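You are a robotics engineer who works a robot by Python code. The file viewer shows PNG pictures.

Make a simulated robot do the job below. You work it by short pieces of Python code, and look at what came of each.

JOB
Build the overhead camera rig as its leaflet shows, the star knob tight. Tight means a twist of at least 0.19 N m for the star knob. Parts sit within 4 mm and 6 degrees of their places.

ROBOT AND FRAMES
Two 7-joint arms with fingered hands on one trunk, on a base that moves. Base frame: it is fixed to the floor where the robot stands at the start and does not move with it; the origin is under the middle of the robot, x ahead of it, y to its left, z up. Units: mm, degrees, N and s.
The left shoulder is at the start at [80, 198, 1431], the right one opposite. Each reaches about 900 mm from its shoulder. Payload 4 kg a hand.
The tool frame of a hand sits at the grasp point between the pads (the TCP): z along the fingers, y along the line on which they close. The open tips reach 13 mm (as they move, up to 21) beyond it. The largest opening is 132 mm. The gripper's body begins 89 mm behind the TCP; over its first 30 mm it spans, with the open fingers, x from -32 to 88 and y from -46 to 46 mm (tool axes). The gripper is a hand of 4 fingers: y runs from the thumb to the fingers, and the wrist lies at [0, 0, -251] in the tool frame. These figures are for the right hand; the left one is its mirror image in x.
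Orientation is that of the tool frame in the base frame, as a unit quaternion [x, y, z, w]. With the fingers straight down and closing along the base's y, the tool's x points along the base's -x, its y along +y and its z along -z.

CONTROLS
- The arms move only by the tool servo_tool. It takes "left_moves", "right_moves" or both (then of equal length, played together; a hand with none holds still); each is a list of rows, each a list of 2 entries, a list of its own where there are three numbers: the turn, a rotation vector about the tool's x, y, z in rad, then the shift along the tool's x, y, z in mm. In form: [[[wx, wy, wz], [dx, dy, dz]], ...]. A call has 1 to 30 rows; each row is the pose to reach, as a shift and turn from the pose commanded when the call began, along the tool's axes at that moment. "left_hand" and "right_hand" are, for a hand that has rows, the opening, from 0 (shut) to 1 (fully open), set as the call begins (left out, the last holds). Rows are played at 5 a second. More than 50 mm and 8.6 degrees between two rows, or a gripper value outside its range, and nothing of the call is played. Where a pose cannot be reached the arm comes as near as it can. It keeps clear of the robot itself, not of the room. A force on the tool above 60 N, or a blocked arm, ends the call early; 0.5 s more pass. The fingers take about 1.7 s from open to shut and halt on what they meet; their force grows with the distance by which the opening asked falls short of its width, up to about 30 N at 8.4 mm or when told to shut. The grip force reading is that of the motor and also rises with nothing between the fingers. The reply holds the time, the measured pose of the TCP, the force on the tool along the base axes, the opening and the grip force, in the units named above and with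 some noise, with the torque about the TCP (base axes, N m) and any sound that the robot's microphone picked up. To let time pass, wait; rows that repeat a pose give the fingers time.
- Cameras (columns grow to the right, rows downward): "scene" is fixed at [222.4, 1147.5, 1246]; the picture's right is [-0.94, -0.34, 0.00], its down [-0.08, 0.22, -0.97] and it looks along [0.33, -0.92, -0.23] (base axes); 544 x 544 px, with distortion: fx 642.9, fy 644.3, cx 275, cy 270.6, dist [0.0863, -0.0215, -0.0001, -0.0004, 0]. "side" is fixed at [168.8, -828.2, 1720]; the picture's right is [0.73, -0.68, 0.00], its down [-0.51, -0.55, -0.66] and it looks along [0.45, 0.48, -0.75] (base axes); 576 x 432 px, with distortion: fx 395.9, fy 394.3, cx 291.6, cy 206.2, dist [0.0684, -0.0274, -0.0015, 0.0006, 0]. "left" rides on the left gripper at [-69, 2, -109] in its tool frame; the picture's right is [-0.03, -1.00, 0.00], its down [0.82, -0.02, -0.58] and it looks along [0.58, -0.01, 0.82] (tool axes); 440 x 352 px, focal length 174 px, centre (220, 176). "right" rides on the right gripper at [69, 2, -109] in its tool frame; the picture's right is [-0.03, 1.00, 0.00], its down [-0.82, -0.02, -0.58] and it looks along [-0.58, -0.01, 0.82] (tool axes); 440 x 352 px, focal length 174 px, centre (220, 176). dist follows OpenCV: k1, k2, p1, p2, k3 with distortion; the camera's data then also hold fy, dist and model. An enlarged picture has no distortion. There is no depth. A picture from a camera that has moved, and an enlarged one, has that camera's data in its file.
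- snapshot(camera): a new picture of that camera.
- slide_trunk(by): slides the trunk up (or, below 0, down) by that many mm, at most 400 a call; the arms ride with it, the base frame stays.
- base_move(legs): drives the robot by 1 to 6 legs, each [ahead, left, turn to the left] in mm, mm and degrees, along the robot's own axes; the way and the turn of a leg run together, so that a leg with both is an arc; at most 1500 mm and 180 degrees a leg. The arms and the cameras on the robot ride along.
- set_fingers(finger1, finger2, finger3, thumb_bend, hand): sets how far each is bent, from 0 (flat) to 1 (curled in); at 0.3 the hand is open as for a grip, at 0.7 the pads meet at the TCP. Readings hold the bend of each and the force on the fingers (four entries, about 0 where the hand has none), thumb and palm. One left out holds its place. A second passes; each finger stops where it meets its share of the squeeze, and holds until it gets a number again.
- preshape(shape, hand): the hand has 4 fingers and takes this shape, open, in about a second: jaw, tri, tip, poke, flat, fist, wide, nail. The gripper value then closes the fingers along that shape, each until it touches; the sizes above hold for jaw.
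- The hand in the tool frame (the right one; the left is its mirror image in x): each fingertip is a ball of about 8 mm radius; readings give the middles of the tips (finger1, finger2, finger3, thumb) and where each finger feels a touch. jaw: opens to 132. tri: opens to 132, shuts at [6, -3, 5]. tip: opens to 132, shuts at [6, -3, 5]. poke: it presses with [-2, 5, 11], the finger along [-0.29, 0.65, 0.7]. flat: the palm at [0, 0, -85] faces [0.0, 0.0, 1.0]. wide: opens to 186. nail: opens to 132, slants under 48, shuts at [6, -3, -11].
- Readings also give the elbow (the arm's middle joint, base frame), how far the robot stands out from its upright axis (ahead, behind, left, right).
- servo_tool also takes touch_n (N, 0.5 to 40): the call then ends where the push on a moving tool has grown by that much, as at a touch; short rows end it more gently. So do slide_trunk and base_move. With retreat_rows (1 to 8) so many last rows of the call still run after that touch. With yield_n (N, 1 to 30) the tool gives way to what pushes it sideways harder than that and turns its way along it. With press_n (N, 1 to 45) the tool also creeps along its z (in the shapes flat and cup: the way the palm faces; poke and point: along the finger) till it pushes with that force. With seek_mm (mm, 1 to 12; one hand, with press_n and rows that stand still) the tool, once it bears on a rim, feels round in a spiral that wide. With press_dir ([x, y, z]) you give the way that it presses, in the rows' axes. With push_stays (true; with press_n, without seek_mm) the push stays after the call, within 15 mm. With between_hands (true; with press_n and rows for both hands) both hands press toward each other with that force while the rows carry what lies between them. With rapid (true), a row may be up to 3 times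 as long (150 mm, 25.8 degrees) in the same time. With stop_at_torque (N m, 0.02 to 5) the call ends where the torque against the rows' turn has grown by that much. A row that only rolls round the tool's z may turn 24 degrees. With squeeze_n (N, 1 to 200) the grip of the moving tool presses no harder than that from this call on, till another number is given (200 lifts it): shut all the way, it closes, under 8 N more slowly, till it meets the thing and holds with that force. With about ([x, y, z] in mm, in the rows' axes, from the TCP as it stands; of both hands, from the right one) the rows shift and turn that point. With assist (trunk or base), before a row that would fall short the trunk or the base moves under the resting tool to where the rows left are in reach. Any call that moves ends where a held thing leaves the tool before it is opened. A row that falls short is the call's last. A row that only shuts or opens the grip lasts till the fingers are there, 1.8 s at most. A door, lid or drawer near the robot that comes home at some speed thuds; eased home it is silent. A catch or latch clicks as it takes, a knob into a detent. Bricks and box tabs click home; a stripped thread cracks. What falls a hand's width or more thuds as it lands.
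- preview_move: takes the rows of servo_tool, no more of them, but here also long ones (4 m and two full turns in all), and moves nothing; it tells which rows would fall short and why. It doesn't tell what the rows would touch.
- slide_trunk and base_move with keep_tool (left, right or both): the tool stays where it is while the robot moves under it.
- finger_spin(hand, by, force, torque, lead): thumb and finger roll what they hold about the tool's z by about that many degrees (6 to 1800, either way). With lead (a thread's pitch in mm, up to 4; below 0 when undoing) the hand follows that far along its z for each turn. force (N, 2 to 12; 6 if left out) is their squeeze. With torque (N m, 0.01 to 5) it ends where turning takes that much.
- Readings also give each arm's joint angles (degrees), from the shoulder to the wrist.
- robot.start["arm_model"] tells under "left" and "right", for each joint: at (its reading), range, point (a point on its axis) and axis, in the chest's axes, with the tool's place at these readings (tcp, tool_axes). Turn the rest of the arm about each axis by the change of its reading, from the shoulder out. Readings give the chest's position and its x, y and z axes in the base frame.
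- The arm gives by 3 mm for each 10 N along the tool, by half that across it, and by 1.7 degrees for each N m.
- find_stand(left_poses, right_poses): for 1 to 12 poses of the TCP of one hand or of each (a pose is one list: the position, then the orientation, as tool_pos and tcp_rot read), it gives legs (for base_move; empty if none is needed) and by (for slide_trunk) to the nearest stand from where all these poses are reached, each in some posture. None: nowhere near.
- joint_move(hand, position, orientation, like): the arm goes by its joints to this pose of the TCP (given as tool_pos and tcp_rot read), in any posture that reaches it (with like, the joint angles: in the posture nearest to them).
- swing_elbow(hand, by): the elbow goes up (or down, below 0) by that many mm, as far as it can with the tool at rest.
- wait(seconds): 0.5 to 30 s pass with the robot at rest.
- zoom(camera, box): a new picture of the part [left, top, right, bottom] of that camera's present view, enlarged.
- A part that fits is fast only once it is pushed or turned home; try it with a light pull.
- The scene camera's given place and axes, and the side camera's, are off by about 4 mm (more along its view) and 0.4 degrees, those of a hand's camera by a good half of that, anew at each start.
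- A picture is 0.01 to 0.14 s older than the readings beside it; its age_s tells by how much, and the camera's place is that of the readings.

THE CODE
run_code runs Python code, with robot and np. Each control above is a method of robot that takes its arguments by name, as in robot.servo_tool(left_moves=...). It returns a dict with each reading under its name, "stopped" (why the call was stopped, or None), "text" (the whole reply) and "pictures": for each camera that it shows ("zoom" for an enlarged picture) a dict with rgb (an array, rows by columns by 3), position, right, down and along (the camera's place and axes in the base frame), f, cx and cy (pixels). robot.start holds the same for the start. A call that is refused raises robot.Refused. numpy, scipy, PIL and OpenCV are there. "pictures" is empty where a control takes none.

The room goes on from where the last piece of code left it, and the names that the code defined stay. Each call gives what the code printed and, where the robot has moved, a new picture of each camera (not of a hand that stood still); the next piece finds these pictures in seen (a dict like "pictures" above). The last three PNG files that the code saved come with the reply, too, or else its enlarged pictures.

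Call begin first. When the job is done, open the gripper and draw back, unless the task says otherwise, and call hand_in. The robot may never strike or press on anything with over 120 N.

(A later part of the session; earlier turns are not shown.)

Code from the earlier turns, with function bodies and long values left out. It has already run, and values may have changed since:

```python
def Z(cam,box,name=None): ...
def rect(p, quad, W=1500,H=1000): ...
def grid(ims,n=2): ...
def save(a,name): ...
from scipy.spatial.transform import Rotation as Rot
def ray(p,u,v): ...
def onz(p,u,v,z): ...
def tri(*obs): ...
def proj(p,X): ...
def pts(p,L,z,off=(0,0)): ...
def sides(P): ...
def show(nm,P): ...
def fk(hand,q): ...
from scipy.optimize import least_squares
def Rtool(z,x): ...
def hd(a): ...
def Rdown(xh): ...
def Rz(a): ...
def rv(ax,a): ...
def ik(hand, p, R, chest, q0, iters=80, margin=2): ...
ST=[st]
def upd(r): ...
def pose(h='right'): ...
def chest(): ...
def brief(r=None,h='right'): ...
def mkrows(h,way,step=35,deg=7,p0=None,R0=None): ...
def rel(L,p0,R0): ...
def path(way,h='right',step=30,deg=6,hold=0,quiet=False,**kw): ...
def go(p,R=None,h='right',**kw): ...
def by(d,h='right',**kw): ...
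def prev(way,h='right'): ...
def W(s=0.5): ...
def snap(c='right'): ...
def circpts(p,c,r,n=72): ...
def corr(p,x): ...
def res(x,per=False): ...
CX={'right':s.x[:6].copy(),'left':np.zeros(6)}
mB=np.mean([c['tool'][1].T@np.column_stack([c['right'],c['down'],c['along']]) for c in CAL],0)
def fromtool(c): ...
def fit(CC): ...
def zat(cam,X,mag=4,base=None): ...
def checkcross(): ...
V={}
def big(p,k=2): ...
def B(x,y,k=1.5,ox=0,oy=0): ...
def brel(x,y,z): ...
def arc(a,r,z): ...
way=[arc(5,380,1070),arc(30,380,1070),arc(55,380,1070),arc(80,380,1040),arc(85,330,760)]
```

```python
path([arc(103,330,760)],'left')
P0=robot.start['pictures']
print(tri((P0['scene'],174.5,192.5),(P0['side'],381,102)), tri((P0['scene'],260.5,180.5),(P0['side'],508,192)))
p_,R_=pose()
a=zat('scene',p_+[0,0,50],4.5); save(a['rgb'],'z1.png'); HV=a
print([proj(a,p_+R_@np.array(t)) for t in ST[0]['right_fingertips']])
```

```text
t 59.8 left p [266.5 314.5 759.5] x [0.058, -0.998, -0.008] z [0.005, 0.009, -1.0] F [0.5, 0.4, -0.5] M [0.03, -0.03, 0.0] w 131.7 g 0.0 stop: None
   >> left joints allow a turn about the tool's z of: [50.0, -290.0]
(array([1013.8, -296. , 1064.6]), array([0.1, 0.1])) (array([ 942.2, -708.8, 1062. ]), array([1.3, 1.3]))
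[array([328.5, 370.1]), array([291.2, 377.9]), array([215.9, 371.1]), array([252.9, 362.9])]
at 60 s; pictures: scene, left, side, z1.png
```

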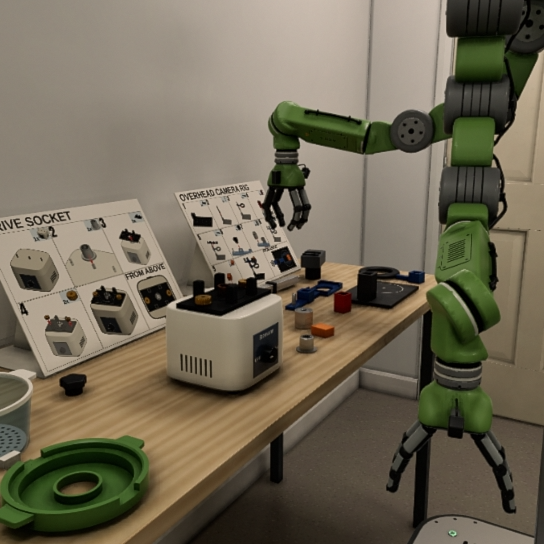

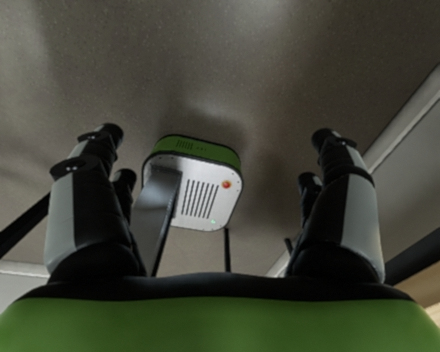

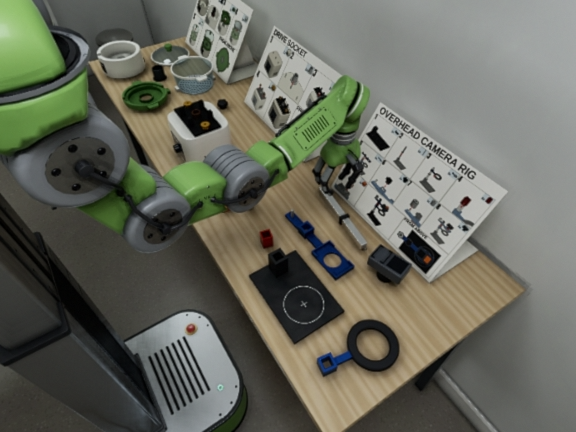

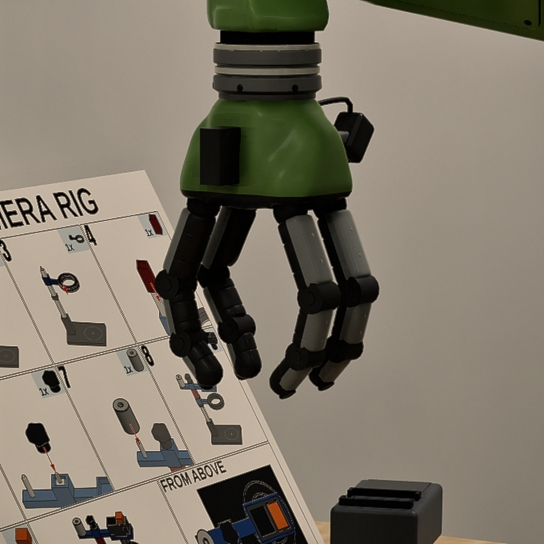

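```python
def Rlev(zh): return Rtool(hd(zh),[0,0,1])
def simpath(way,ch,q=None,h='right',p0=None,R0=None,verbose=True):
    q=np.array(ST[0][h+'_joint angles']) if q is None else q
    if p0 is None: p0,R0=pose(h)
    for w in way:
        em=0
        for p,R in mkrows(h,[w],30,6,p0,R0):
            q,e=ik(h,p,R,ch,q); em=max(em,e)
        p0,R0=np.array(w[0],float),w[1]
        x,Rx,P,A=fk(h,q)
        if verbose: print(p0,'err %.1f'%em,np.round(q).tolist(),'elbow',Rz(ch[3])@P[3]+ch[:3],'wrist',Rz(ch[3])@P[5]+ch[:3])
    return q
c=chest()
for zc in (1426,1300):
    ch=(c[0],c[1],zc,c[3]); print(zc)
    simpath([([790,-397,822],Rdown(252)),([700,-397,980],Rdown(252)),([600,-390,1050],Rlev(80)),([535,-393,1020],Rlev(80)),([535,-393,945],Rlev(80))],ch)
    simpath([([790,-397,822],Rdown(252)),([700,-397,980],Rdown(170)),([650,-390,1050],Rlev(-10)),([535,-393,1020],Rlev(-10)),([535,-393,945],Rlev(-10))],ch)
```

```text
1426
[ 790. -397.  822.] err 27.3 [-10.0, 61.0, -14.0, 16.0, 20.0, -73.0, -142.0] elbow [ 512.5 -398.7 1256.9] wrist [ 767.6 -397.2 1085.8]
[ 700. -397.  980.] err 89.4 [-10.0, 85.0, -24.0, 4.0, 27.0, -91.0, -135.0] elbow [ 550.  -398.  1363.1] wrist [ 811.9 -396.2 1202.6]
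[ 600. -390. 1050.] err 79.2 [24.0, 63.0, -24.0, 4.0, 132.0, -148.0, 11.0] elbow [ 454.7 -557.6 1243.3] wrist [ 606.9 -658.8  996.4]
[ 535. -393. 1020.] err 70.8 [29.0, 57.0, -24.0, 4.0, 131.0, -154.0, 9.0] elbow [ 421.6 -567.  1214.2] wrist [ 542.  -665.6  949.3]
[ 535. -393.  945.] err 55.6 [31.0, 53.0, -24.0, 4.0, 117.0, -140.0, -7.0] elbow [ 404.7 -561.  1194.9] wrist [ 507.1 -649.   918.9]
[ 790. -397.  822.] err 27.3 [-10.0, 61.0, -14.0, 16.0, 20.0, -73.0, -142.0] elbow [ 512.5 -398.7 1256.9] wrist [ 767.6 -397.2 1085.8]
[ 700. -397.  980.] err 89.4 [-10.0, 85.0, -24.0, 4.0, 27.0, -91.0, -53.0] elbow [ 550.  -398.  1363.1] wrist [ 811.9 -396.1 1202.6]
[ 650. -390. 1050.] err 164.6 [-29.0, 41.0, -24.0, 4.0, -111.0, -112.0, -64.0] elbow [ 400.4 -337.  1149. ] wrist [ 471.3 -312.7  851. ]
[ 535. -393. 1020.] err 169.6 [-46.0, 28.0, -24.0, 4.0, -85.0, -132.0, -47.0] elbow [ 321.6 -327.  1113.2] wrist [ 327.8 -323.2  806. ]
[ 535. -393.  945.] err 149.6 [-47.0, 26.0, -24.0, 4.0, -89.0, -124.0, -51.0] elbow [ 310.7 -331.4 1108.8] wrist [ 307.9 -334.1  801.6]
1300
[ 790. -397.  822.] err 0.1 [-10.0, 39.0, 18.0, 33.0, 35.0, -110.0, -126.0] elbow [ 484.8 -398.9 1109.2] wrist [ 789.9 -397.  1073.4]
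[ 700. -397.  980.] err 0.1 [-10.0, 7.0, 70.0, 39.0, 67.0, -156.0, -94.0] elbow [ 409.6 -399.2 1130.8] wrist [ 700.  -397.  1231.4]
[ 600. -390. 1050.] err 123.3 [21.0, 74.0, -24.0, 4.0, 149.0, -162.0, 34.0] elbow [ 487.1 -560.6 1173.3] wrist [ 680.8 -676.   964.6]
[ 535. -393. 1020.] err 149.3 [25.0, 67.0, -24.0, 4.0, 144.0, -162.0, 26.0] elbow [ 460.5 -567.6 1134.5] wrist [ 622.7 -679.5  898.8]
[ 535. -393.  945.] err 133.4 [28.0, 60.0, -24.0, 4.0, 140.0, -162.0, 19.0] elbow [ 435.7 -569.  1104.3] wrist [ 571.  -673.8  849.2]
[ 790. -397.  822.] err 0.1 [-10.0, 39.0, 18.0, 33.0, 35.0, -110.0, -126.0] elbow [ 484.8 -398.9 1109.2] wrist [ 789.9 -397.  1073.4]
[ 700. -397.  980.] err 0.3 [-10.0, 5.0, 79.0, 27.0, 58.0, -146.0, -21.0] elbow [ 403.  -399.2 1152. ] wrist [ 699.8 -397.  1231.4]
[ 650. -390. 1050.] err 15.4 [-27.0, -64.0, 65.0, 90.0, -84.0, -32.0, -170.0] elbow [ 112.1 -433.7 1059.5] wrist [ 404.3 -342.7 1032.1]
[ 535. -393. 1020.] err 12.9 [-47.0, -64.0, 29.0, 123.0, -78.0, -54.0, -162.0] elbow [  43.8 -530.3 1068.1] wrist [ 287.4 -349.4 1020.1]
[ 535. -393.  945.] err 0.0 [-47.0, -56.0, 21.0, 112.0, -87.0, -56.0, -148.0] elbow [  54.8 -522.4 1046.8] wrist [ 287.4 -349.4  945.1]
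at 60 s; pictures: none, as the robot has not moved
```

```python
sock=np.array([534,-396,875.])
def gam(a,g=0.5): return (255*(a/255.)**g).astype(np.uint8)
go([600,-393,980],Rdown(170),right_hand=0.8); W(); V['s1']=zat('right',sock,5)
go([545,-393,930],Rdown(170)); W(); V['s2']=zat('right',sock,4)
go([540,-370,930],Rdown(260)); W(); V['s3']=zat('right',sock,4)
save(gam(grid([big(V[k],1.5) for k in ['s1','s2','s3']],2)),'z1.png')
```

```text
t 63.4 right p [ 599.6 -393.   981.1] x [-0.984, 0.175, -0.006] z [0.006, -0.001, -1.0] F [0.2, -0.2, 0.1] M [0.01, 0.01, -0.02] w 103.2 g 0.1 stop: None
   >> right joints allow a turn about the tool's z of: [210.0, -160.0]
t 65.0 right p [ 545.6 -392.7  927.2] x [-0.985, 0.175, -0.002] z [0.002, -0.002, -1.0] F [0.1, -0.9, 0.3] M [0.02, 0.03, -0.03] w 103.2 g 0.2 stop: None
   >> right joints allow a turn about the tool's z of: [210.0, -140.0]
t 69.1 right p [ 541.9 -370.4  929.6] x [-0.165, -0.986, -0.002] z [-0.005, 0.003, -1.0] F [-0.2, -0.5, 1.3] M [0.0, 0.02, -0.01] w 103.2 g 0.0 stop: None
   >> right joints allow a turn about the tool's z of: [300.0, -60.0]
at 70 s; pictures: scene, right, side, z1.png
```

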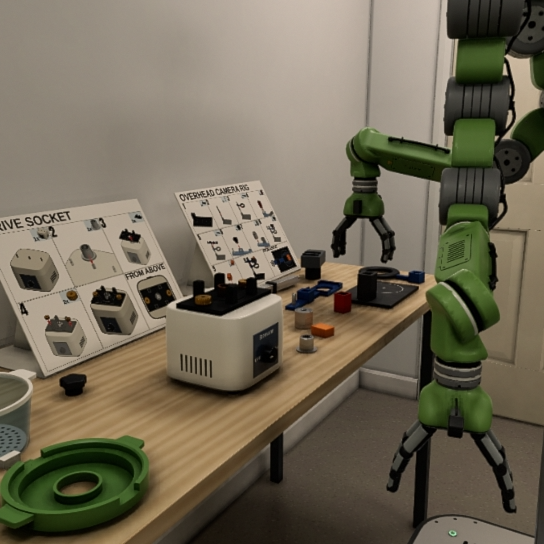

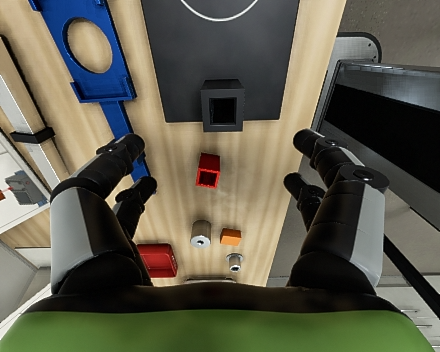

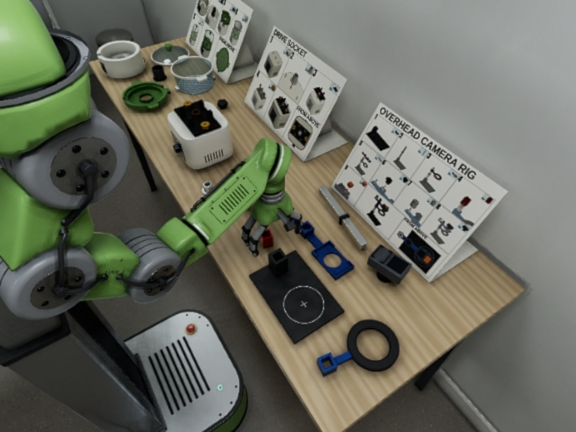

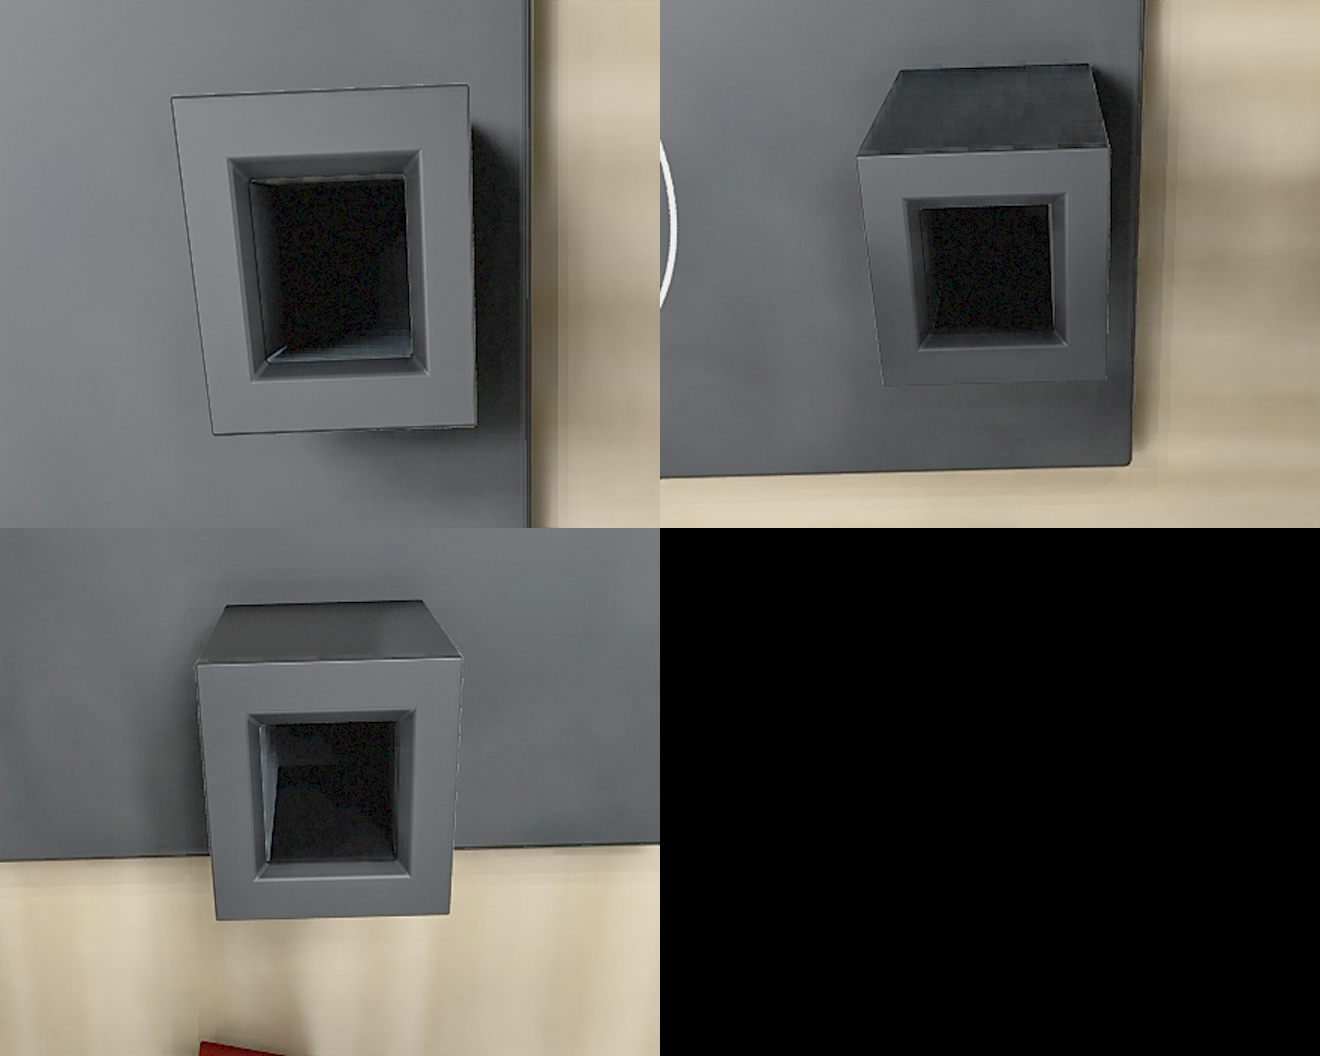

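```python
o1=[B(*x) for x in [(171,98),(468,85),(476,425),(213,434)]]
o2=[B(*x,ox=660) for x in [(858,156),(1110,148),(1106,379),(884,386)]]
o3=[B(*x,oy=528) for x in [(462,657),(449,913),(216,920),(197,664)]]
Pq=[tri((V['s1'],*a),(V['s2'],*b),(V['s3'],*c)) for a,b,c in zip(o1,o2,o3)]
print(Pq)
zs=np.mean([p[0][2] for p in Pq]); print(zs)
for k,o in (('s1',o1),('s2',o2),('s3',o3)): show(k,pts(V[k],o,zs))
show('chamf',pts(V['s1'],[B(*x) for x in [(227,158),(421,150),(430,373),(251,381)]],zs))
show('hole',pts(V['s1'],[B(*x) for x in [(250,179),(405,174),(413,357),(268,362)]],zs-2))
print(onz(V['s2'],*B(900,71,ox=660),810),onz(V['s2'],*B(1091,65,ox=660),810))
```

```text
[(array([ 512.2, -411. ,  875.9]), array([0.6, 0.5, 0.7])), (array([ 518.6, -373.9,  875.7]), array([0.6, 0.7, 0.8])), (array([ 555.7, -380.3,  875.7]), array([0.7, 0.6, 0.6])), (array([ 549.1, -417.4,  876.2]), array([0.8, 0.6, 0.7]))]
875.8682477990204
s1 c [ 533.8 -395.   875.9] sides [37.6 37.5 37.6 37.4] ang [ 80.3  -9.6 -99.9 170.3]
s2 c [ 534.5 -395.8  875.9] sides [37.7 37.5 37.8 37.7] ang [ 80.  -10.1 -99.7 169.8]
s3 c [ 533.5 -396.2  875.9] sides [37.4 37.8 37.6 37.5] ang [  80.3   -9.5 -100.2  170.1]
chamf c [ 533.7 -395.   875.9] sides [25.1 24.7 25.1 24.8] ang [ 80.2  -9.6 -99.5 170.3]
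hole c [ 533.9 -395.   873.9] sides [20.4 20.5 20.4 20.6] ang [  79.8   -9.8 -100.   170.2]
[ 512.6 -411.3  810. ] [ 519.3 -373.5  810. ]
at 70 s; pictures: none, as the robot has not moved
```

```python
sock=np.array([533.9,-395.7,875.9])
go([700,-398,1010],Rdown(252),right_hand=0.26)
r=upd(robot.slide_trunk(by=-110))
go([788.5,-400.7,880],Rdown(252)); W(); brief(); print(ST[0]['right_joint angles'],ST[0]['right_elbow'])
V['c5']=zat('right',[788.5,-400.7,830],2.5)
V['c6']=zat('right',[765,-480,830],2.5)
save(grid([big(V[k],1.5) for k in ['c5','c6']],2),'z1.png')
```

```text
t 71.5 right p [ 700.6 -397.4 1011.2] x [-0.309, -0.951, -0.001] z [-0.001, 0.002, -1.0] F [0.4, 0.5, 0.2] M [0.0, 0.06, -0.01] w 31.4 g 0.1 stop: None
   >> right joints allow a turn about the tool's z of: [290.0, -70.0]
t 74.7 right p [ 787.8 -400.9  878.6] x [-0.309, -0.951, -0.001] z [-0.001, 0.002, -1.0] F [-0.5, -0.4, 0.2] M [-0.03, 0.04, -0.02] w 33.3 g 0.1 stop: None
   >> right joints allow a turn about the tool's z of: [300.0, -50.0]
t 75.2 right p [ 788.2 -401.1  878.3] x [-0.309, -0.951, -0.002] z [0.002, 0.001, -1.0] F [0.0, 0.0, 0.12] M [0.01, 0.01, 0.01] w 33.3 g 0.1 stop: None
[-10.0, 34.8, 29.8, 30.8, 39.2, -116.8, -123.0] [475.8, -401.5, 1140.9]
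at 75 s; pictures: scene, right, left, side, z1.png
```

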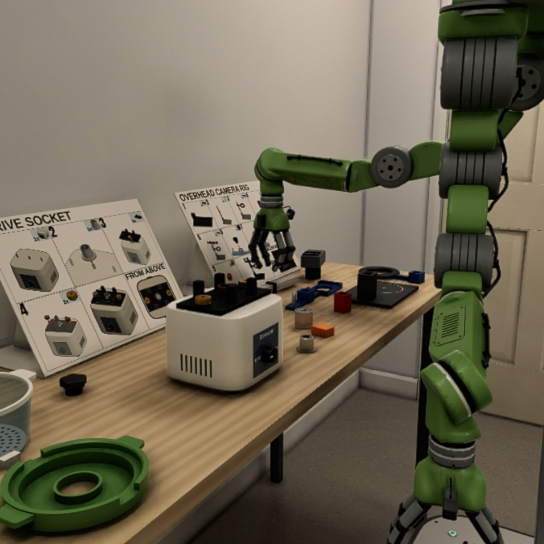

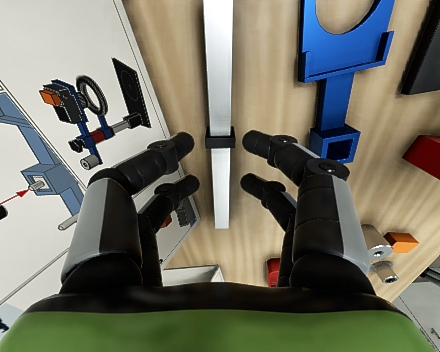

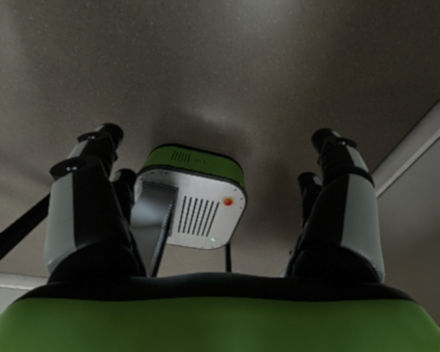

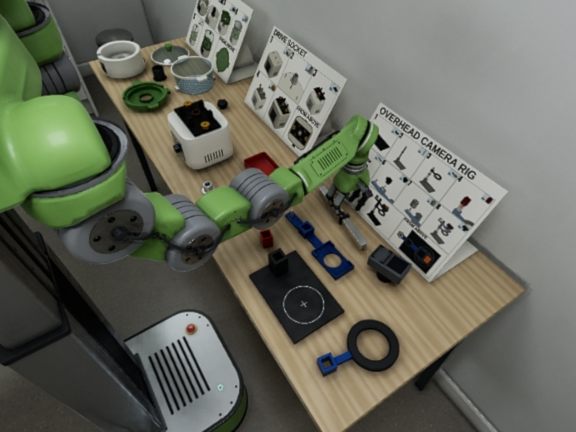

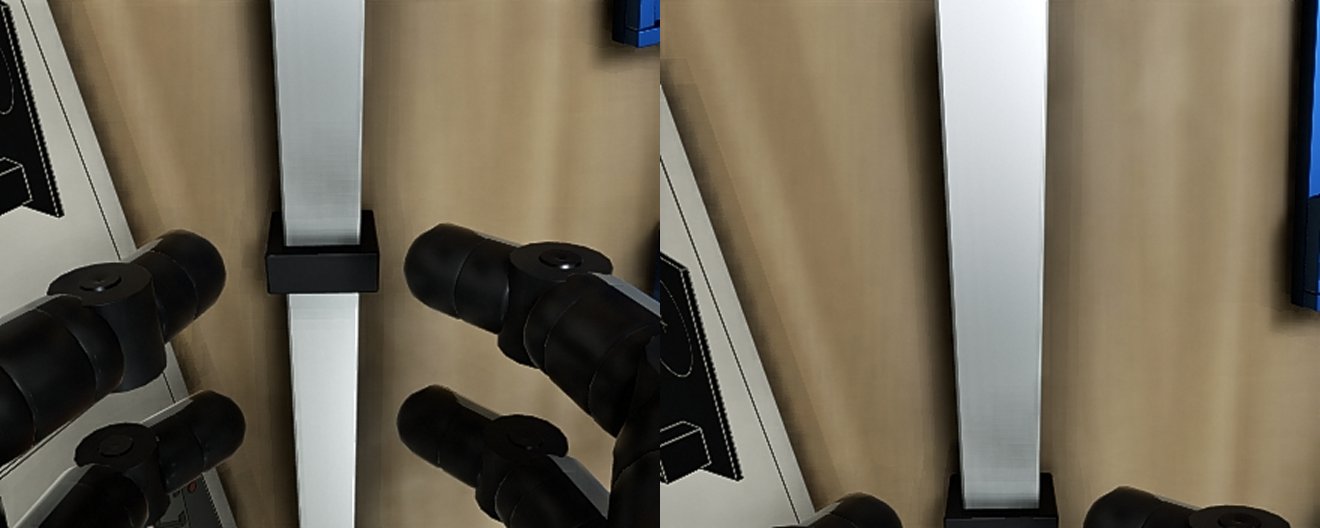

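```python
p_,R_=pose()
print([np.round((proj(V['c5'],p_+R_@np.array(t))+0.5)*1.5,0).tolist() for t in ST[0]['right_fingertips']])
Pc=pts(V['c5'],[B(*x) for x in [(266,255),(379,253),(379,291),(267,293)]],831); show('collar',Pc)
print(R_.T@(Pc.mean(0)-p_))
e=[pts(V['c6'],[B(937,2,ox=660),B(1049,2,ox=660)],830),pts(V['c5'],[B(300,526),B(354,526)],824.5)]
m=[x.mean(0) for x in e]; d=m[0]-m[1]; print(m,np.degrees(np.arctan2(d[1],d[0])),[np.linalg.norm(x[0]-x[1]) for x in e])
```

```text
[[462.0, 265.0], [445.0, 420.0], [221.0, 426.0], [202.0, 272.0]]
collar c [ 790.4 -400.2  831. ] sides [28.6 10.5 29.4 10.6] ang [ 161.6   73.4  -18.3 -110.8]
[-1.4 -1.7 47.3]
[array([ 758.9, -493.9,  830. ]), array([ 821.8, -306.5,  824.5])] -108.55162146798777 [np.float64(19.32281086989279), np.float64(19.04463507488249)]
at 75 s; pictures: none, as the robot has not moved
```

```python
from scipy.ndimage import map_coordinates
p_,R_=pose(); c=V['c5']
print('cam in tool',np.round(R_.T@(c['position']-p_),2).tolist())
MB=mB@Rot.from_rotvec(np.radians(CX['right'][3:])).as_matrix()
u_,_,vt=np.linalg.svd(MB); MB=u_@vt
def toolcam(p,t=None):
    q=dict(p); q['position']=np.array(MP if t is None else t,float); q['right'],q['down'],q['along']=MB.T; return q
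MP=np.array([69,2,-109.])
def tipedges(p,tips,thr=45):
    q=toolcam(p); g=p['rgb'].astype(float).mean(2); out=[]
    for t in tips:
        t=np.array(t); c=proj(q,t); rp=p['f']*8/((t-q['position'])@q['along'])
        for a in np.arange(-70,21,10):
            d=np.array([np.cos(np.radians(a))*(-1 if t[1]>0 else 1),np.sin(np.radians(a))])
            rs=np.arange(0.4*rp,1.8*rp,0.25); uv=c+rs[:,None]*d
            if uv.min()<1 or uv[:,0].max()>438 or uv[:,1].max()>350: continue
            I=map_coordinates(g,[uv[:,1],uv[:,0]],order=1)
            if I[-1]<70 or I[0]>50: continue
            G=np.gradient(I); k=np.argmax(G)
            out.append((q,t,uv[k]))
    return out
TE=tipedges(V['c5'],ST[0]['right_fingertips']); print(len(TE))
def fittips(TE):
    def res(x):
        o=[]
        for q,t,uv in TE:
            _,d=ray(q,*uv); o.append(np.linalg.norm(np.cross(t-x[:3],d))-x[3])
        return np.r_[np.array(o)/0.3,(x[:3]-[69,2,-109])/2.5,(x[3]-8)/0.5]
    s=least_squares(res,[69,2,-109,8],loss='soft_l1'); print(np.round(s.x,2).tolist(),np.std(s.fun[:-4])*0.3); return s.x
fittips(TE)
```

```text
cam in tool [68.22, -0.14, -109.01]
17
[68.91, 2.67, -109.1, 7.4] 0.16742131905877813
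at 75 s; pictures: none, as the robot has not moved
```

```python
MP=np.array([68.9,2.6,-109.1])
def tpose(pic):
    Bm=np.column_stack([pic['right'],pic['down'],pic['along']]); R=Bm@MB.T
    u_,_,vt=np.linalg.svd(R); R=u_@vt
    return np.array(pic['position'])-R@MP,R
def here(): 
    return tpose(corr(snap('right'),CX['right']))
def goc(p,R,**kw):
    # move so that the camera-consistent tool pose becomes p,R
    pt,Rt=here(); pm,Rm=pose()
    return go(np.array(p)+(pm-pt),R@Rt.T@Rm,**kw)
print(here()[0],pose()[0])
Rg=Rtool([0,0,-1],hd(251.5)); Rg=Rg@rv([0,1,0],1.7); print(np.round(Rg[:,0],3).tolist())
goc([790.4,-400.2,845],Rg,step=15); W(); print(here()[0])
r=goc([790.4,-400.2,823],Rg,step=6,touch_n=4); W(); print(here()[0]); brief(); print(ST[0]['right_finger forces'])
V['c7']=zat('right',[790,-400,817],2.5); save(big(V['c7'],1.5),'z1.png')
```

```text
[ 790.9 -401.7  878. ] [ 788.2 -401.1  878.3]
[-0.317, -0.948, 0.03]
t 76.1 right p [ 788.9 -398.9  847. ] x [-0.324, -0.945, 0.036] z [-0.013, -0.034, -0.999] F [0.6, -0.4, 0.0] M [0.01, 0.0, -0.04] w 33.3 g 0.0 stop: None
   >> right joints allow a turn about the tool's z of: [300.0, -50.0]
[ 790.5 -400.1  847.4]
t 78.2 right p [ 786.8 -399.3  822.2] x [-0.318, -0.948, 0.03] z [-0.006, -0.029, -1.0] F [-0.2, 0.5, 0.1] M [-0.01, -0.01, -0.04] w 33.3 g 0.1 stop: None
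   >> right joints allow a turn about the tool's z of: [300.0, -40.0]
[ 788.4 -401.   820.7]
t 78.7 right p [ 786.9 -399.2  822.2] x [-0.318, -0.948, 0.03] z [-0.006, -0.029, -1.0] F [-0.21, 0.14, -0.24] M [0.01, 0.0, 0.0] w 33.3 g 0.1 stop: None
[0.0, 0.0, 0.0, 0.1, 0.0, 0.1]
at 79 s; pictures: scene, right, side, z1.png
```

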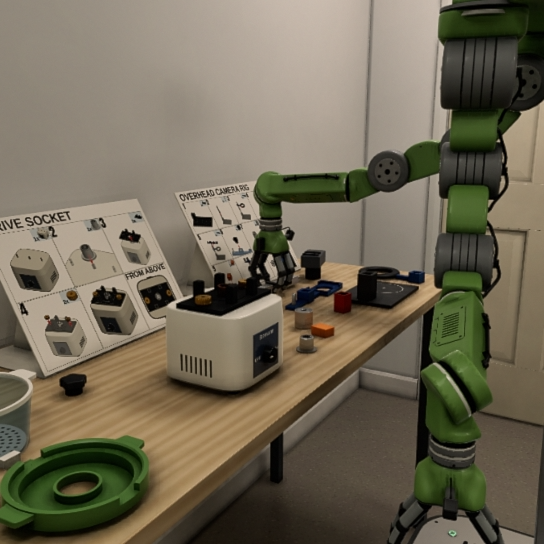

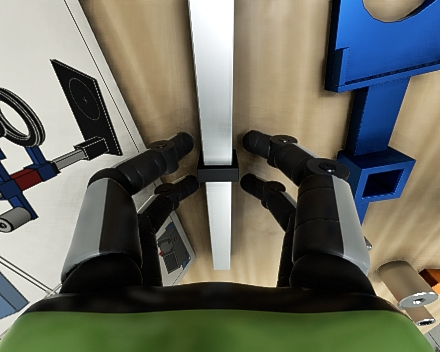

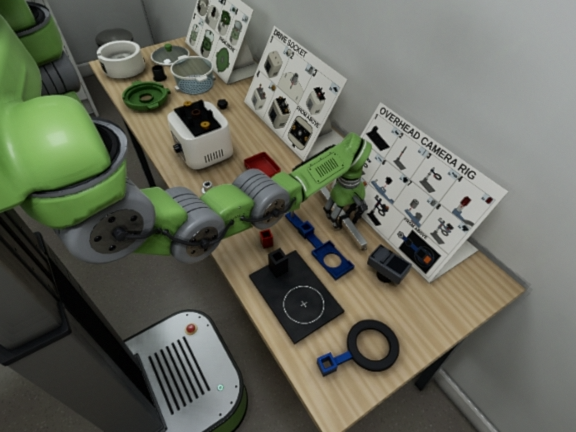

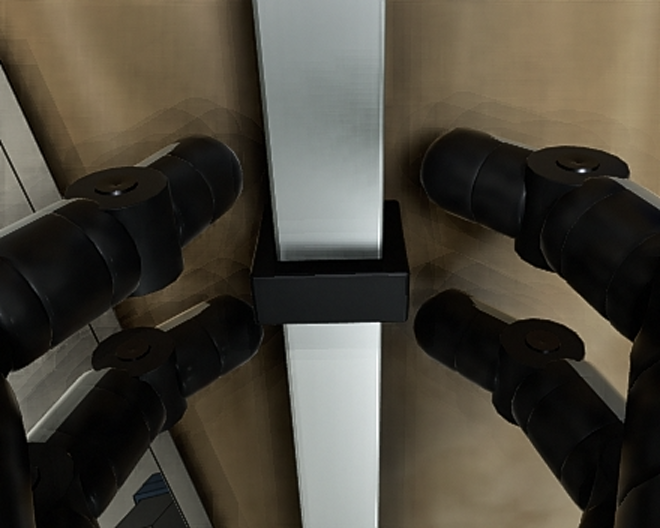

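```python
q=toolcam(V['c7'])
Pc=pts(q,[B(*x) for x in [(252,277),(409,273),(408,321),(256,325)]],-10.3); show('collar in tool',Pc)
def tmove(d=(0,0,0),w=(0,0,0),h='right',n=1,hold=0,quiet=False,**kw):
    d=np.array(d,float); w=np.radians(np.array(w,float))
    rows=[[(w*k/n).tolist(),(d*k/n).tolist()] for k in range(1,n+1)]; rows+=[rows[-1]]*hold
    r=upd(robot.servo_tool(**{h+'_moves':rows},**kw))
    if not quiet or r['stopped']: brief(r,h)
    return r
def wmove(d=(0,0,0),w=(0,0,0),h='right',**kw):
    R=pose(h)[1]; return tmove(R.T@np.array(d,float),R.T@np.array(w,float),h,**kw)
def fingers(h='right'):
    s=ST[0]; print('tips',s[h+'_fingertips'],'ff',s[h+'_finger forces'],'bend',s[h+'_bend'],'w',s[h+'_width'])
tmove([0,-1.3,-0.5],hold=1)
tmove(hold=3,right_hand=0.0); fingers(); W(); brief()
V['c7']=zat('right',[790,-400,817],2.5); save(big(V['c7'],1.5),'z1.png')
```

```text
collar in tool c [  0.2  -0.6 -10.3] sides [28.3 10.8 28.8 10.8] ang [ 89.9 179.  -90.3   1.9]
t 79.7 right p [ 789.1 -400.5  822.7] x [-0.318, -0.948, 0.03] z [-0.006, -0.029, -1.0] F [-0.2, -0.9, -0.6] M [0.01, -0.01, 0.01] w 33.3 g 0.0 stop: None
   >> right joints allow a turn about the tool's z of: [300.0, -40.0]
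t 81.5 right p [ 789.9 -399.2  821.8] x [-0.318, -0.948, 0.03] z [-0.006, -0.029, -1.0] F [0.12, -0.05, 0.13] M [-0.04, 0.0, 0.03] w 15.8 g 29.5 stop: None
   >> right joints allow a turn about the tool's z of: [300.0, -40.0]
tips [[18.1, 15.9, 5.6], [-18.6, 15.7, 3.1], [-18.4, -13.9, 3.7], [18.0, -13.0, 3.9]] ff [27.2, 26.6, 25.2, 0.0, 28.5, 0.0] bend [0.65, 0.66, 0.67, 0.66] w 15.8
t 82.0 right p [ 789.9 -399.2  821.9] x [-0.318, -0.948, 0.03] z [-0.006, -0.029, -1.0] F [0.27, 0.13, 0.19] M [-0.01, 0.0, -0.02] w 15.8 g 29.7 stop: None
at 82 s; pictures: scene, right, side, z1.png
```

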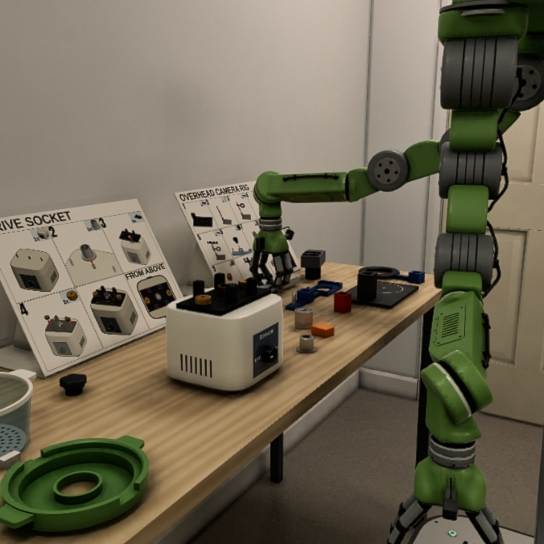

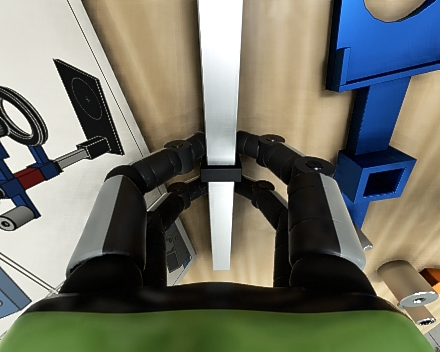

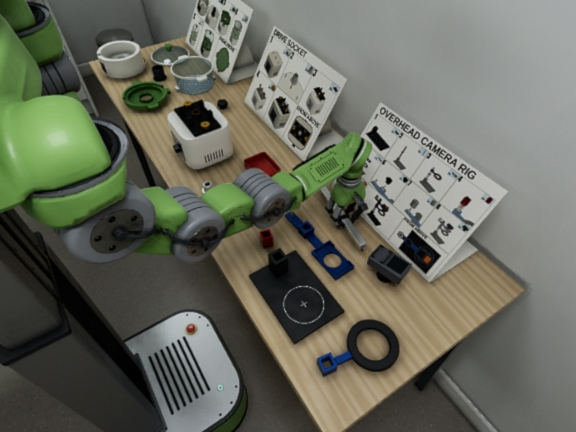

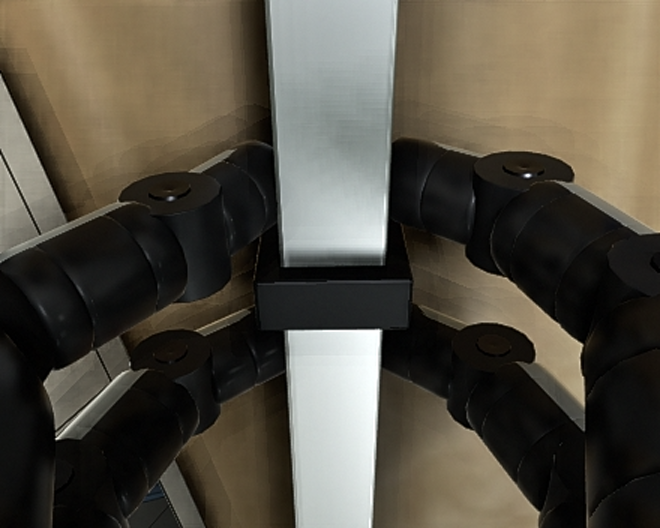

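```python
wmove([-5,0,30],n=4); W(); brief(); fingers()
path([([740,-400,930],Rdown(251.5)),([680,-400,980],Rdown(251.5)),([660,-400,980],Rdown(170))],step=20,deg=5)
fingers()
r=upd(robot.base_move(legs=[[-150,0,0]])); brief(); print(chest())
way=[([535,-395,1060],Rlev(-9.9))]
prev(way); prev(way+[([535,-395,945],Rlev(-9.9))])
```

```text
t 83.2 right p [ 784.5 -400.2  851.6] x [-0.318, -0.948, 0.029] z [-0.003, -0.03, -1.0] F [-1.0, -0.8, -1.3] M [-0.02, 0.02, -0.01] w 15.8 g 30.1 stop: None
   >> right joints allow a turn about the tool's z of: [300.0, -50.0]
t 83.7 right p [ 784.5 -400.2  851.4] x [-0.318, -0.948, 0.03] z [-0.006, -0.029, -1.0] F [-0.21, 0.01, -1.39] M [-0.03, 0.01, 0.0] w 15.8 g 29.6 stop: None
tips [[18.1, 15.9, 5.6], [-18.6, 15.7, 3.1], [-18.4, -13.9, 3.7], [18.0, -13.0, 3.9]] ff [27.2, 26.5, 25.3, 0.1, 28.5, 0.0] bend [0.65, 0.66, 0.67, 0.66] w 15.8
t 89.4 right p [ 658.5 -401.8  981. ] x [-0.986, 0.169, 0.006] z [-0.006, 0.003, -1.0] F [-0.1, 0.2, -1.8] M [0.01, 0.01, -0.02] w 15.8 g 30.1 stop: None
   >> right joints allow a turn about the tool's z of: [200.0, -160.0]
tips [[17.7, 16.9, 3.6], [-18.6, 15.7, 3.1], [-18.4, -13.9, 3.7], [19.7, -13.3, 3.9]] ff [28.2, 26.6, 25.8, 0.1, 28.9, 0.1] bend [0.66, 0.66, 0.67, 0.66] w 15.8
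t 90.9 right p [ 516.8 -376.4  979.9] x [-0.986, 0.165, 0.004] z [-0.003, 0.006, -1.0] F [0.7, 0.4, -2.1] M [0.0, 0.04, -0.01] w 15.4 g 30.2 stop: None
(31.7, -167.9, 1311.4, np.float64(-10.020924699528974))
right hand would fall short: row 9 (row 9: joint 2, 7 at its end (1 is at the shoulder); short by 3.0 mm and 4.0 degrees; another posture of the arm reaches the last pose; with assist the robot looks for a place from which the rows are in reach)
right fingertips at the last pose, as now bent (base frame): [[532.0, -411.0, 1080.0], [532.0, -410.0, 1044.0], [537.0, -381.0, 1044.0], [537.0, -382.0, 1081.0]]
right hand would fall short: row 9 (row 9: joint 2, 7 at its end (1 is at the shoulder); short by 3.0 mm and 4.0 degrees; another posture of the arm reaches the last pose; with assist the robot looks for a place from which the rows are in reach)
right fingertips at the last pose, as now bent (base frame): [[532.0, -411.0, 965.0], [533.0, -410.0, 929.0], [538.0, -381.0, 929.0], [537.0, -382.0, 966.0]]
at 91 s; pictures: scene, right, left, side
```

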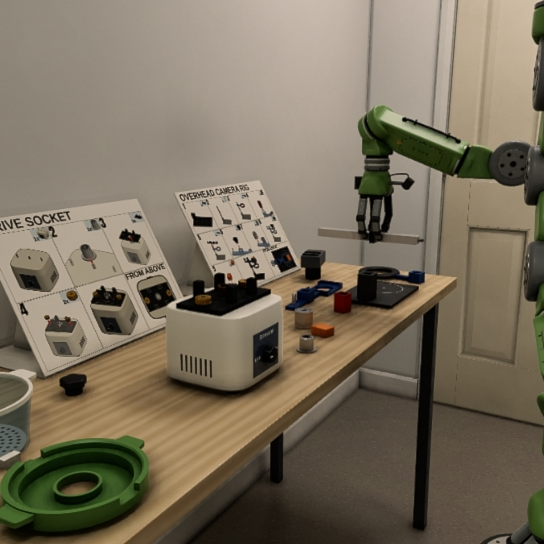

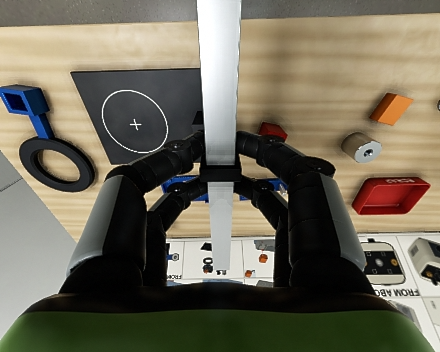

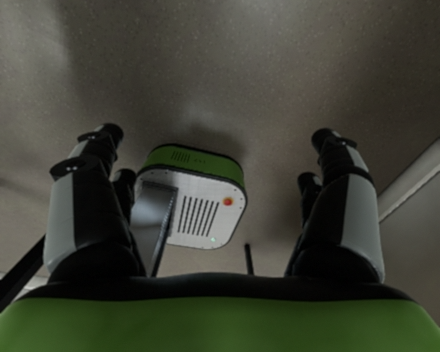

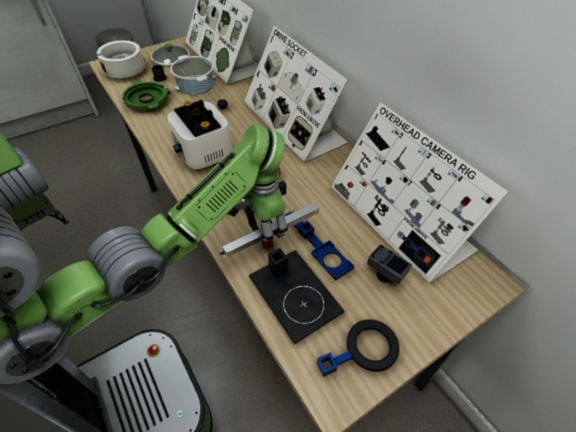

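```python
c=chest(); p0,R0=pose()
for dz,dx in ((110,0),(110,-80),(50,0),(50,-80)):
    ch=(c[0]+dx*0.985,c[1]-dx*0.174,c[2]+dz,c[3]); print(dz,dx)
    simpath([([535,-395,1050],Rlev(-9.9)),([535,-395,1015],Rlev(-9.9)),([535,-395,945],Rlev(-9.9))],ch,p0=p0+[dx*0.985,-dx*0.174,dz],R0=R0)
```

```text
110 0
[ 535. -395. 1050.] err 0.2 [-16.0, -43.0, 41.0, 83.0, -111.0, -21.0, -148.0] elbow [  -7.7 -384.8 1129.5] wrist [ 287.3 -351.7 1050.2]
[ 535. -395. 1015.] err 0.0 [-16.0, -36.0, 31.0, 83.0, -120.0, -23.0, -136.0] elbow [  -1.4 -384.  1115. ] wrist [ 287.3 -351.8 1015.1]
[ 535. -395.  945.] err 0.0 [-16.0, -24.0, 17.0, 74.0, -135.0, -32.0, -115.0] elbow [  21.9 -381.4 1096.9] wrist [ 287.3 -351.8  945. ]
110 -80
[ 535. -395. 1050.] err 0.2 [-12.0, -26.0, 37.0, 75.0, -108.0, -15.0, -154.0] elbow [ -13.4 -361.9 1112.5] wrist [ 287.3 -351.7 1050.2]
[ 535. -395. 1015.] err 0.1 [-12.0, -18.0, 21.0, 78.0, -121.0, -17.0, -139.0] elbow [  -8.8 -361.7 1096.2] wrist [ 287.3 -351.7 1015.1]
[ 535. -395.  945.] err 0.0 [-12.0, -5.0, 4.0, 71.0, -142.0, -27.0, -112.0] elbow [  14.4 -360.9 1085.8] wrist [ 287.3 -351.8  945. ]
50 0
[ 535. -395. 1050.] err 0.2 [-16.0, -53.0, 55.0, 86.0, -90.0, -19.0, -170.0] elbow [ -14.9 -385.5 1093.7] wrist [ 287.3 -351.7 1049.9]
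[ 535. -395. 1015.] err 0.0 [-16.0, -45.0, 43.0, 88.0, -99.0, -19.0, -161.0] elbow [ -12.5 -385.3 1073.1] wrist [ 287.3 -351.8 1015.1]
[ 535. -395.  945.] err 0.0 [-16.0, -30.0, 20.0, 88.0, -120.0, -23.0, -137.0] elbow [  -1.5 -384.1 1044.6] wrist [ 287.3 -351.8  945.1]
50 -80
[ 535. -395. 1050.] err 0.2 [-12.0, -41.0, 63.0, 66.0, -93.0, -14.0, -170.0] elbow [ -16.7 -361.9 1093. ] wrist [ 287.3 -351.7 1050. ]
[ 535. -395. 1015.] err 0.0 [-12.0, -32.0, 48.0, 72.0, -101.0, -14.0, -162.0] elbow [ -15.3 -361.9 1067.4] wrist [ 287.3 -351.8 1015.1]
[ 535. -395.  945.] err 0.1 [-12.0, -15.0, 16.0, 79.0, -124.0, -18.0, -136.0] elbow [  -7.1 -361.7 1032.2] wrist [ 287.3 -351.7  945.1]
at 91 s; pictures: none, as the robot has not moved
```

```python
r=upd(robot.slide_trunk(by=110)); brief()
way=[([535,-395,1055],Rlev(-9.9))]
prev(way+[([535,-395,945],Rlev(-9.9))])
path(way,step=20,deg=4); W(); brief(); fingers(); print(ST[0]['right_joint angles'])
```

```text
t 92.8 right p [ 512.2 -375.7 1092.1] x [-0.986, 0.165, 0.004] z [-0.003, 0.006, -1.0] F [-0.2, 0.6, -2.5] M [-0.02, 0.03, 0.02] w 15.4 g 29.8 stop: None
every row is in reach
right fingertips at the last pose, as now bent (base frame): [[537.0, -411.0, 963.0], [537.0, -410.0, 927.0], [542.0, -382.0, 927.0], [542.0, -383.0, 964.0]]
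t 103.2 right p [ 534.2 -396.  1054.3] x [-0.004, 0.0, 1.0] z [0.984, -0.177, 0.004] F [-0.3, 0.7, -1.9] M [0.0, 0.02, 0.03] w 15.7 g 30.1 stop: None
   >> right joints allow a turn about the tool's z of: [340.0, -60.0]
t 103.7 right p [ 534.  -396.  1054.3] x [-0.004, 0.0, 1.0] z [0.984, -0.177, 0.004] F [-0.34, -0.15, -1.53] M [0.02, 0.0, -0.01] w 15.7 g 30.1 stop: None
tips [[19.0, 15.5, 4.1], [-18.6, 15.7, 3.1], [-18.4, -13.9, 3.7], [19.8, -13.8, 4.6]] ff [28.6, 27.5, 27.6, 0.1, 28.7, 0.0] bend [0.66, 0.66, 0.67, 0.66] w 15.7
[-16.1, -45.6, 48.1, 78.4, -113.5, -21.6, -144.3]
at 104 s; pictures: scene, right, left, side
```

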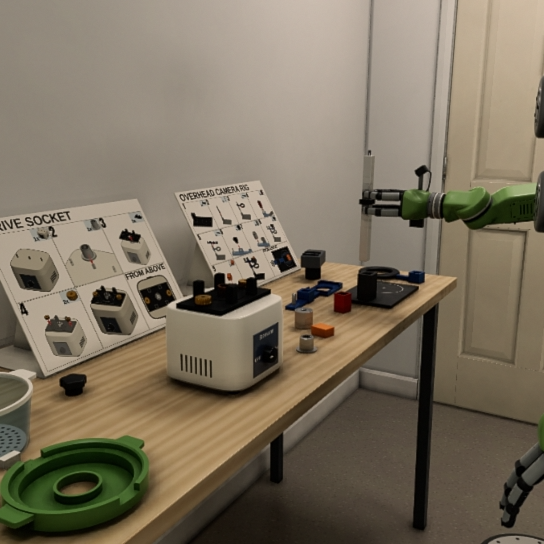

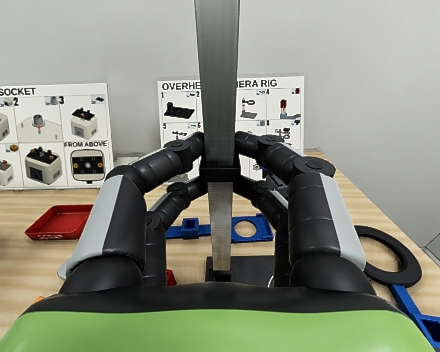

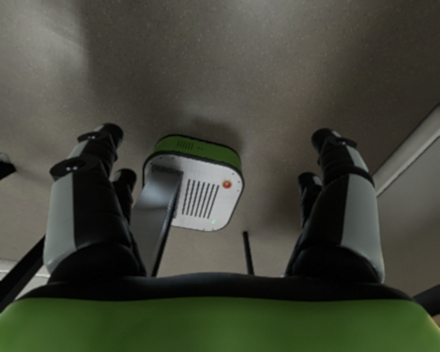

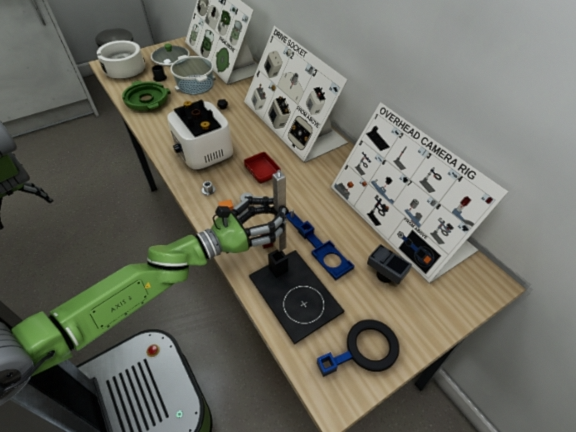

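```python
wmove([-3,0,-31],n=4); W(); print(here()[0])
def three(X,ms=(5,6,6),k=1.2,g=0.6,name='z1.png'):
    o=[zat('right',X,ms[0]),zat('scene',X,ms[1]),zat('side',X,ms[2])]
    save(gam(grid([big(o[0],1.5),big(o[1],k),big(o[2],k)],2),g),name); return o
T=three(sock+[0,0,8],(6,9,9))
a=zat('scene',[535,-395,990],4); b=zat('side',[535,-395,990],3.5); save(gam(grid([a['rgb'],b['rgb']]),0.7),'z2.png'); T2=[a,b]
```

```text
t 104.9 right p [ 533.2 -396.  1024. ] x [-0.004, 0.0, 1.0] z [0.985, -0.175, 0.004] F [-0.5, -0.6, -0.6] M [-0.04, 0.04, -0.01] w 15.9 g 29.8 stop: None
   >> right joints allow a turn about the tool's z of: [320.0, -70.0]
[ 533.  -396.6 1024.2]
at 105 s; pictures: scene, right, side, z1.png, z2.png
```

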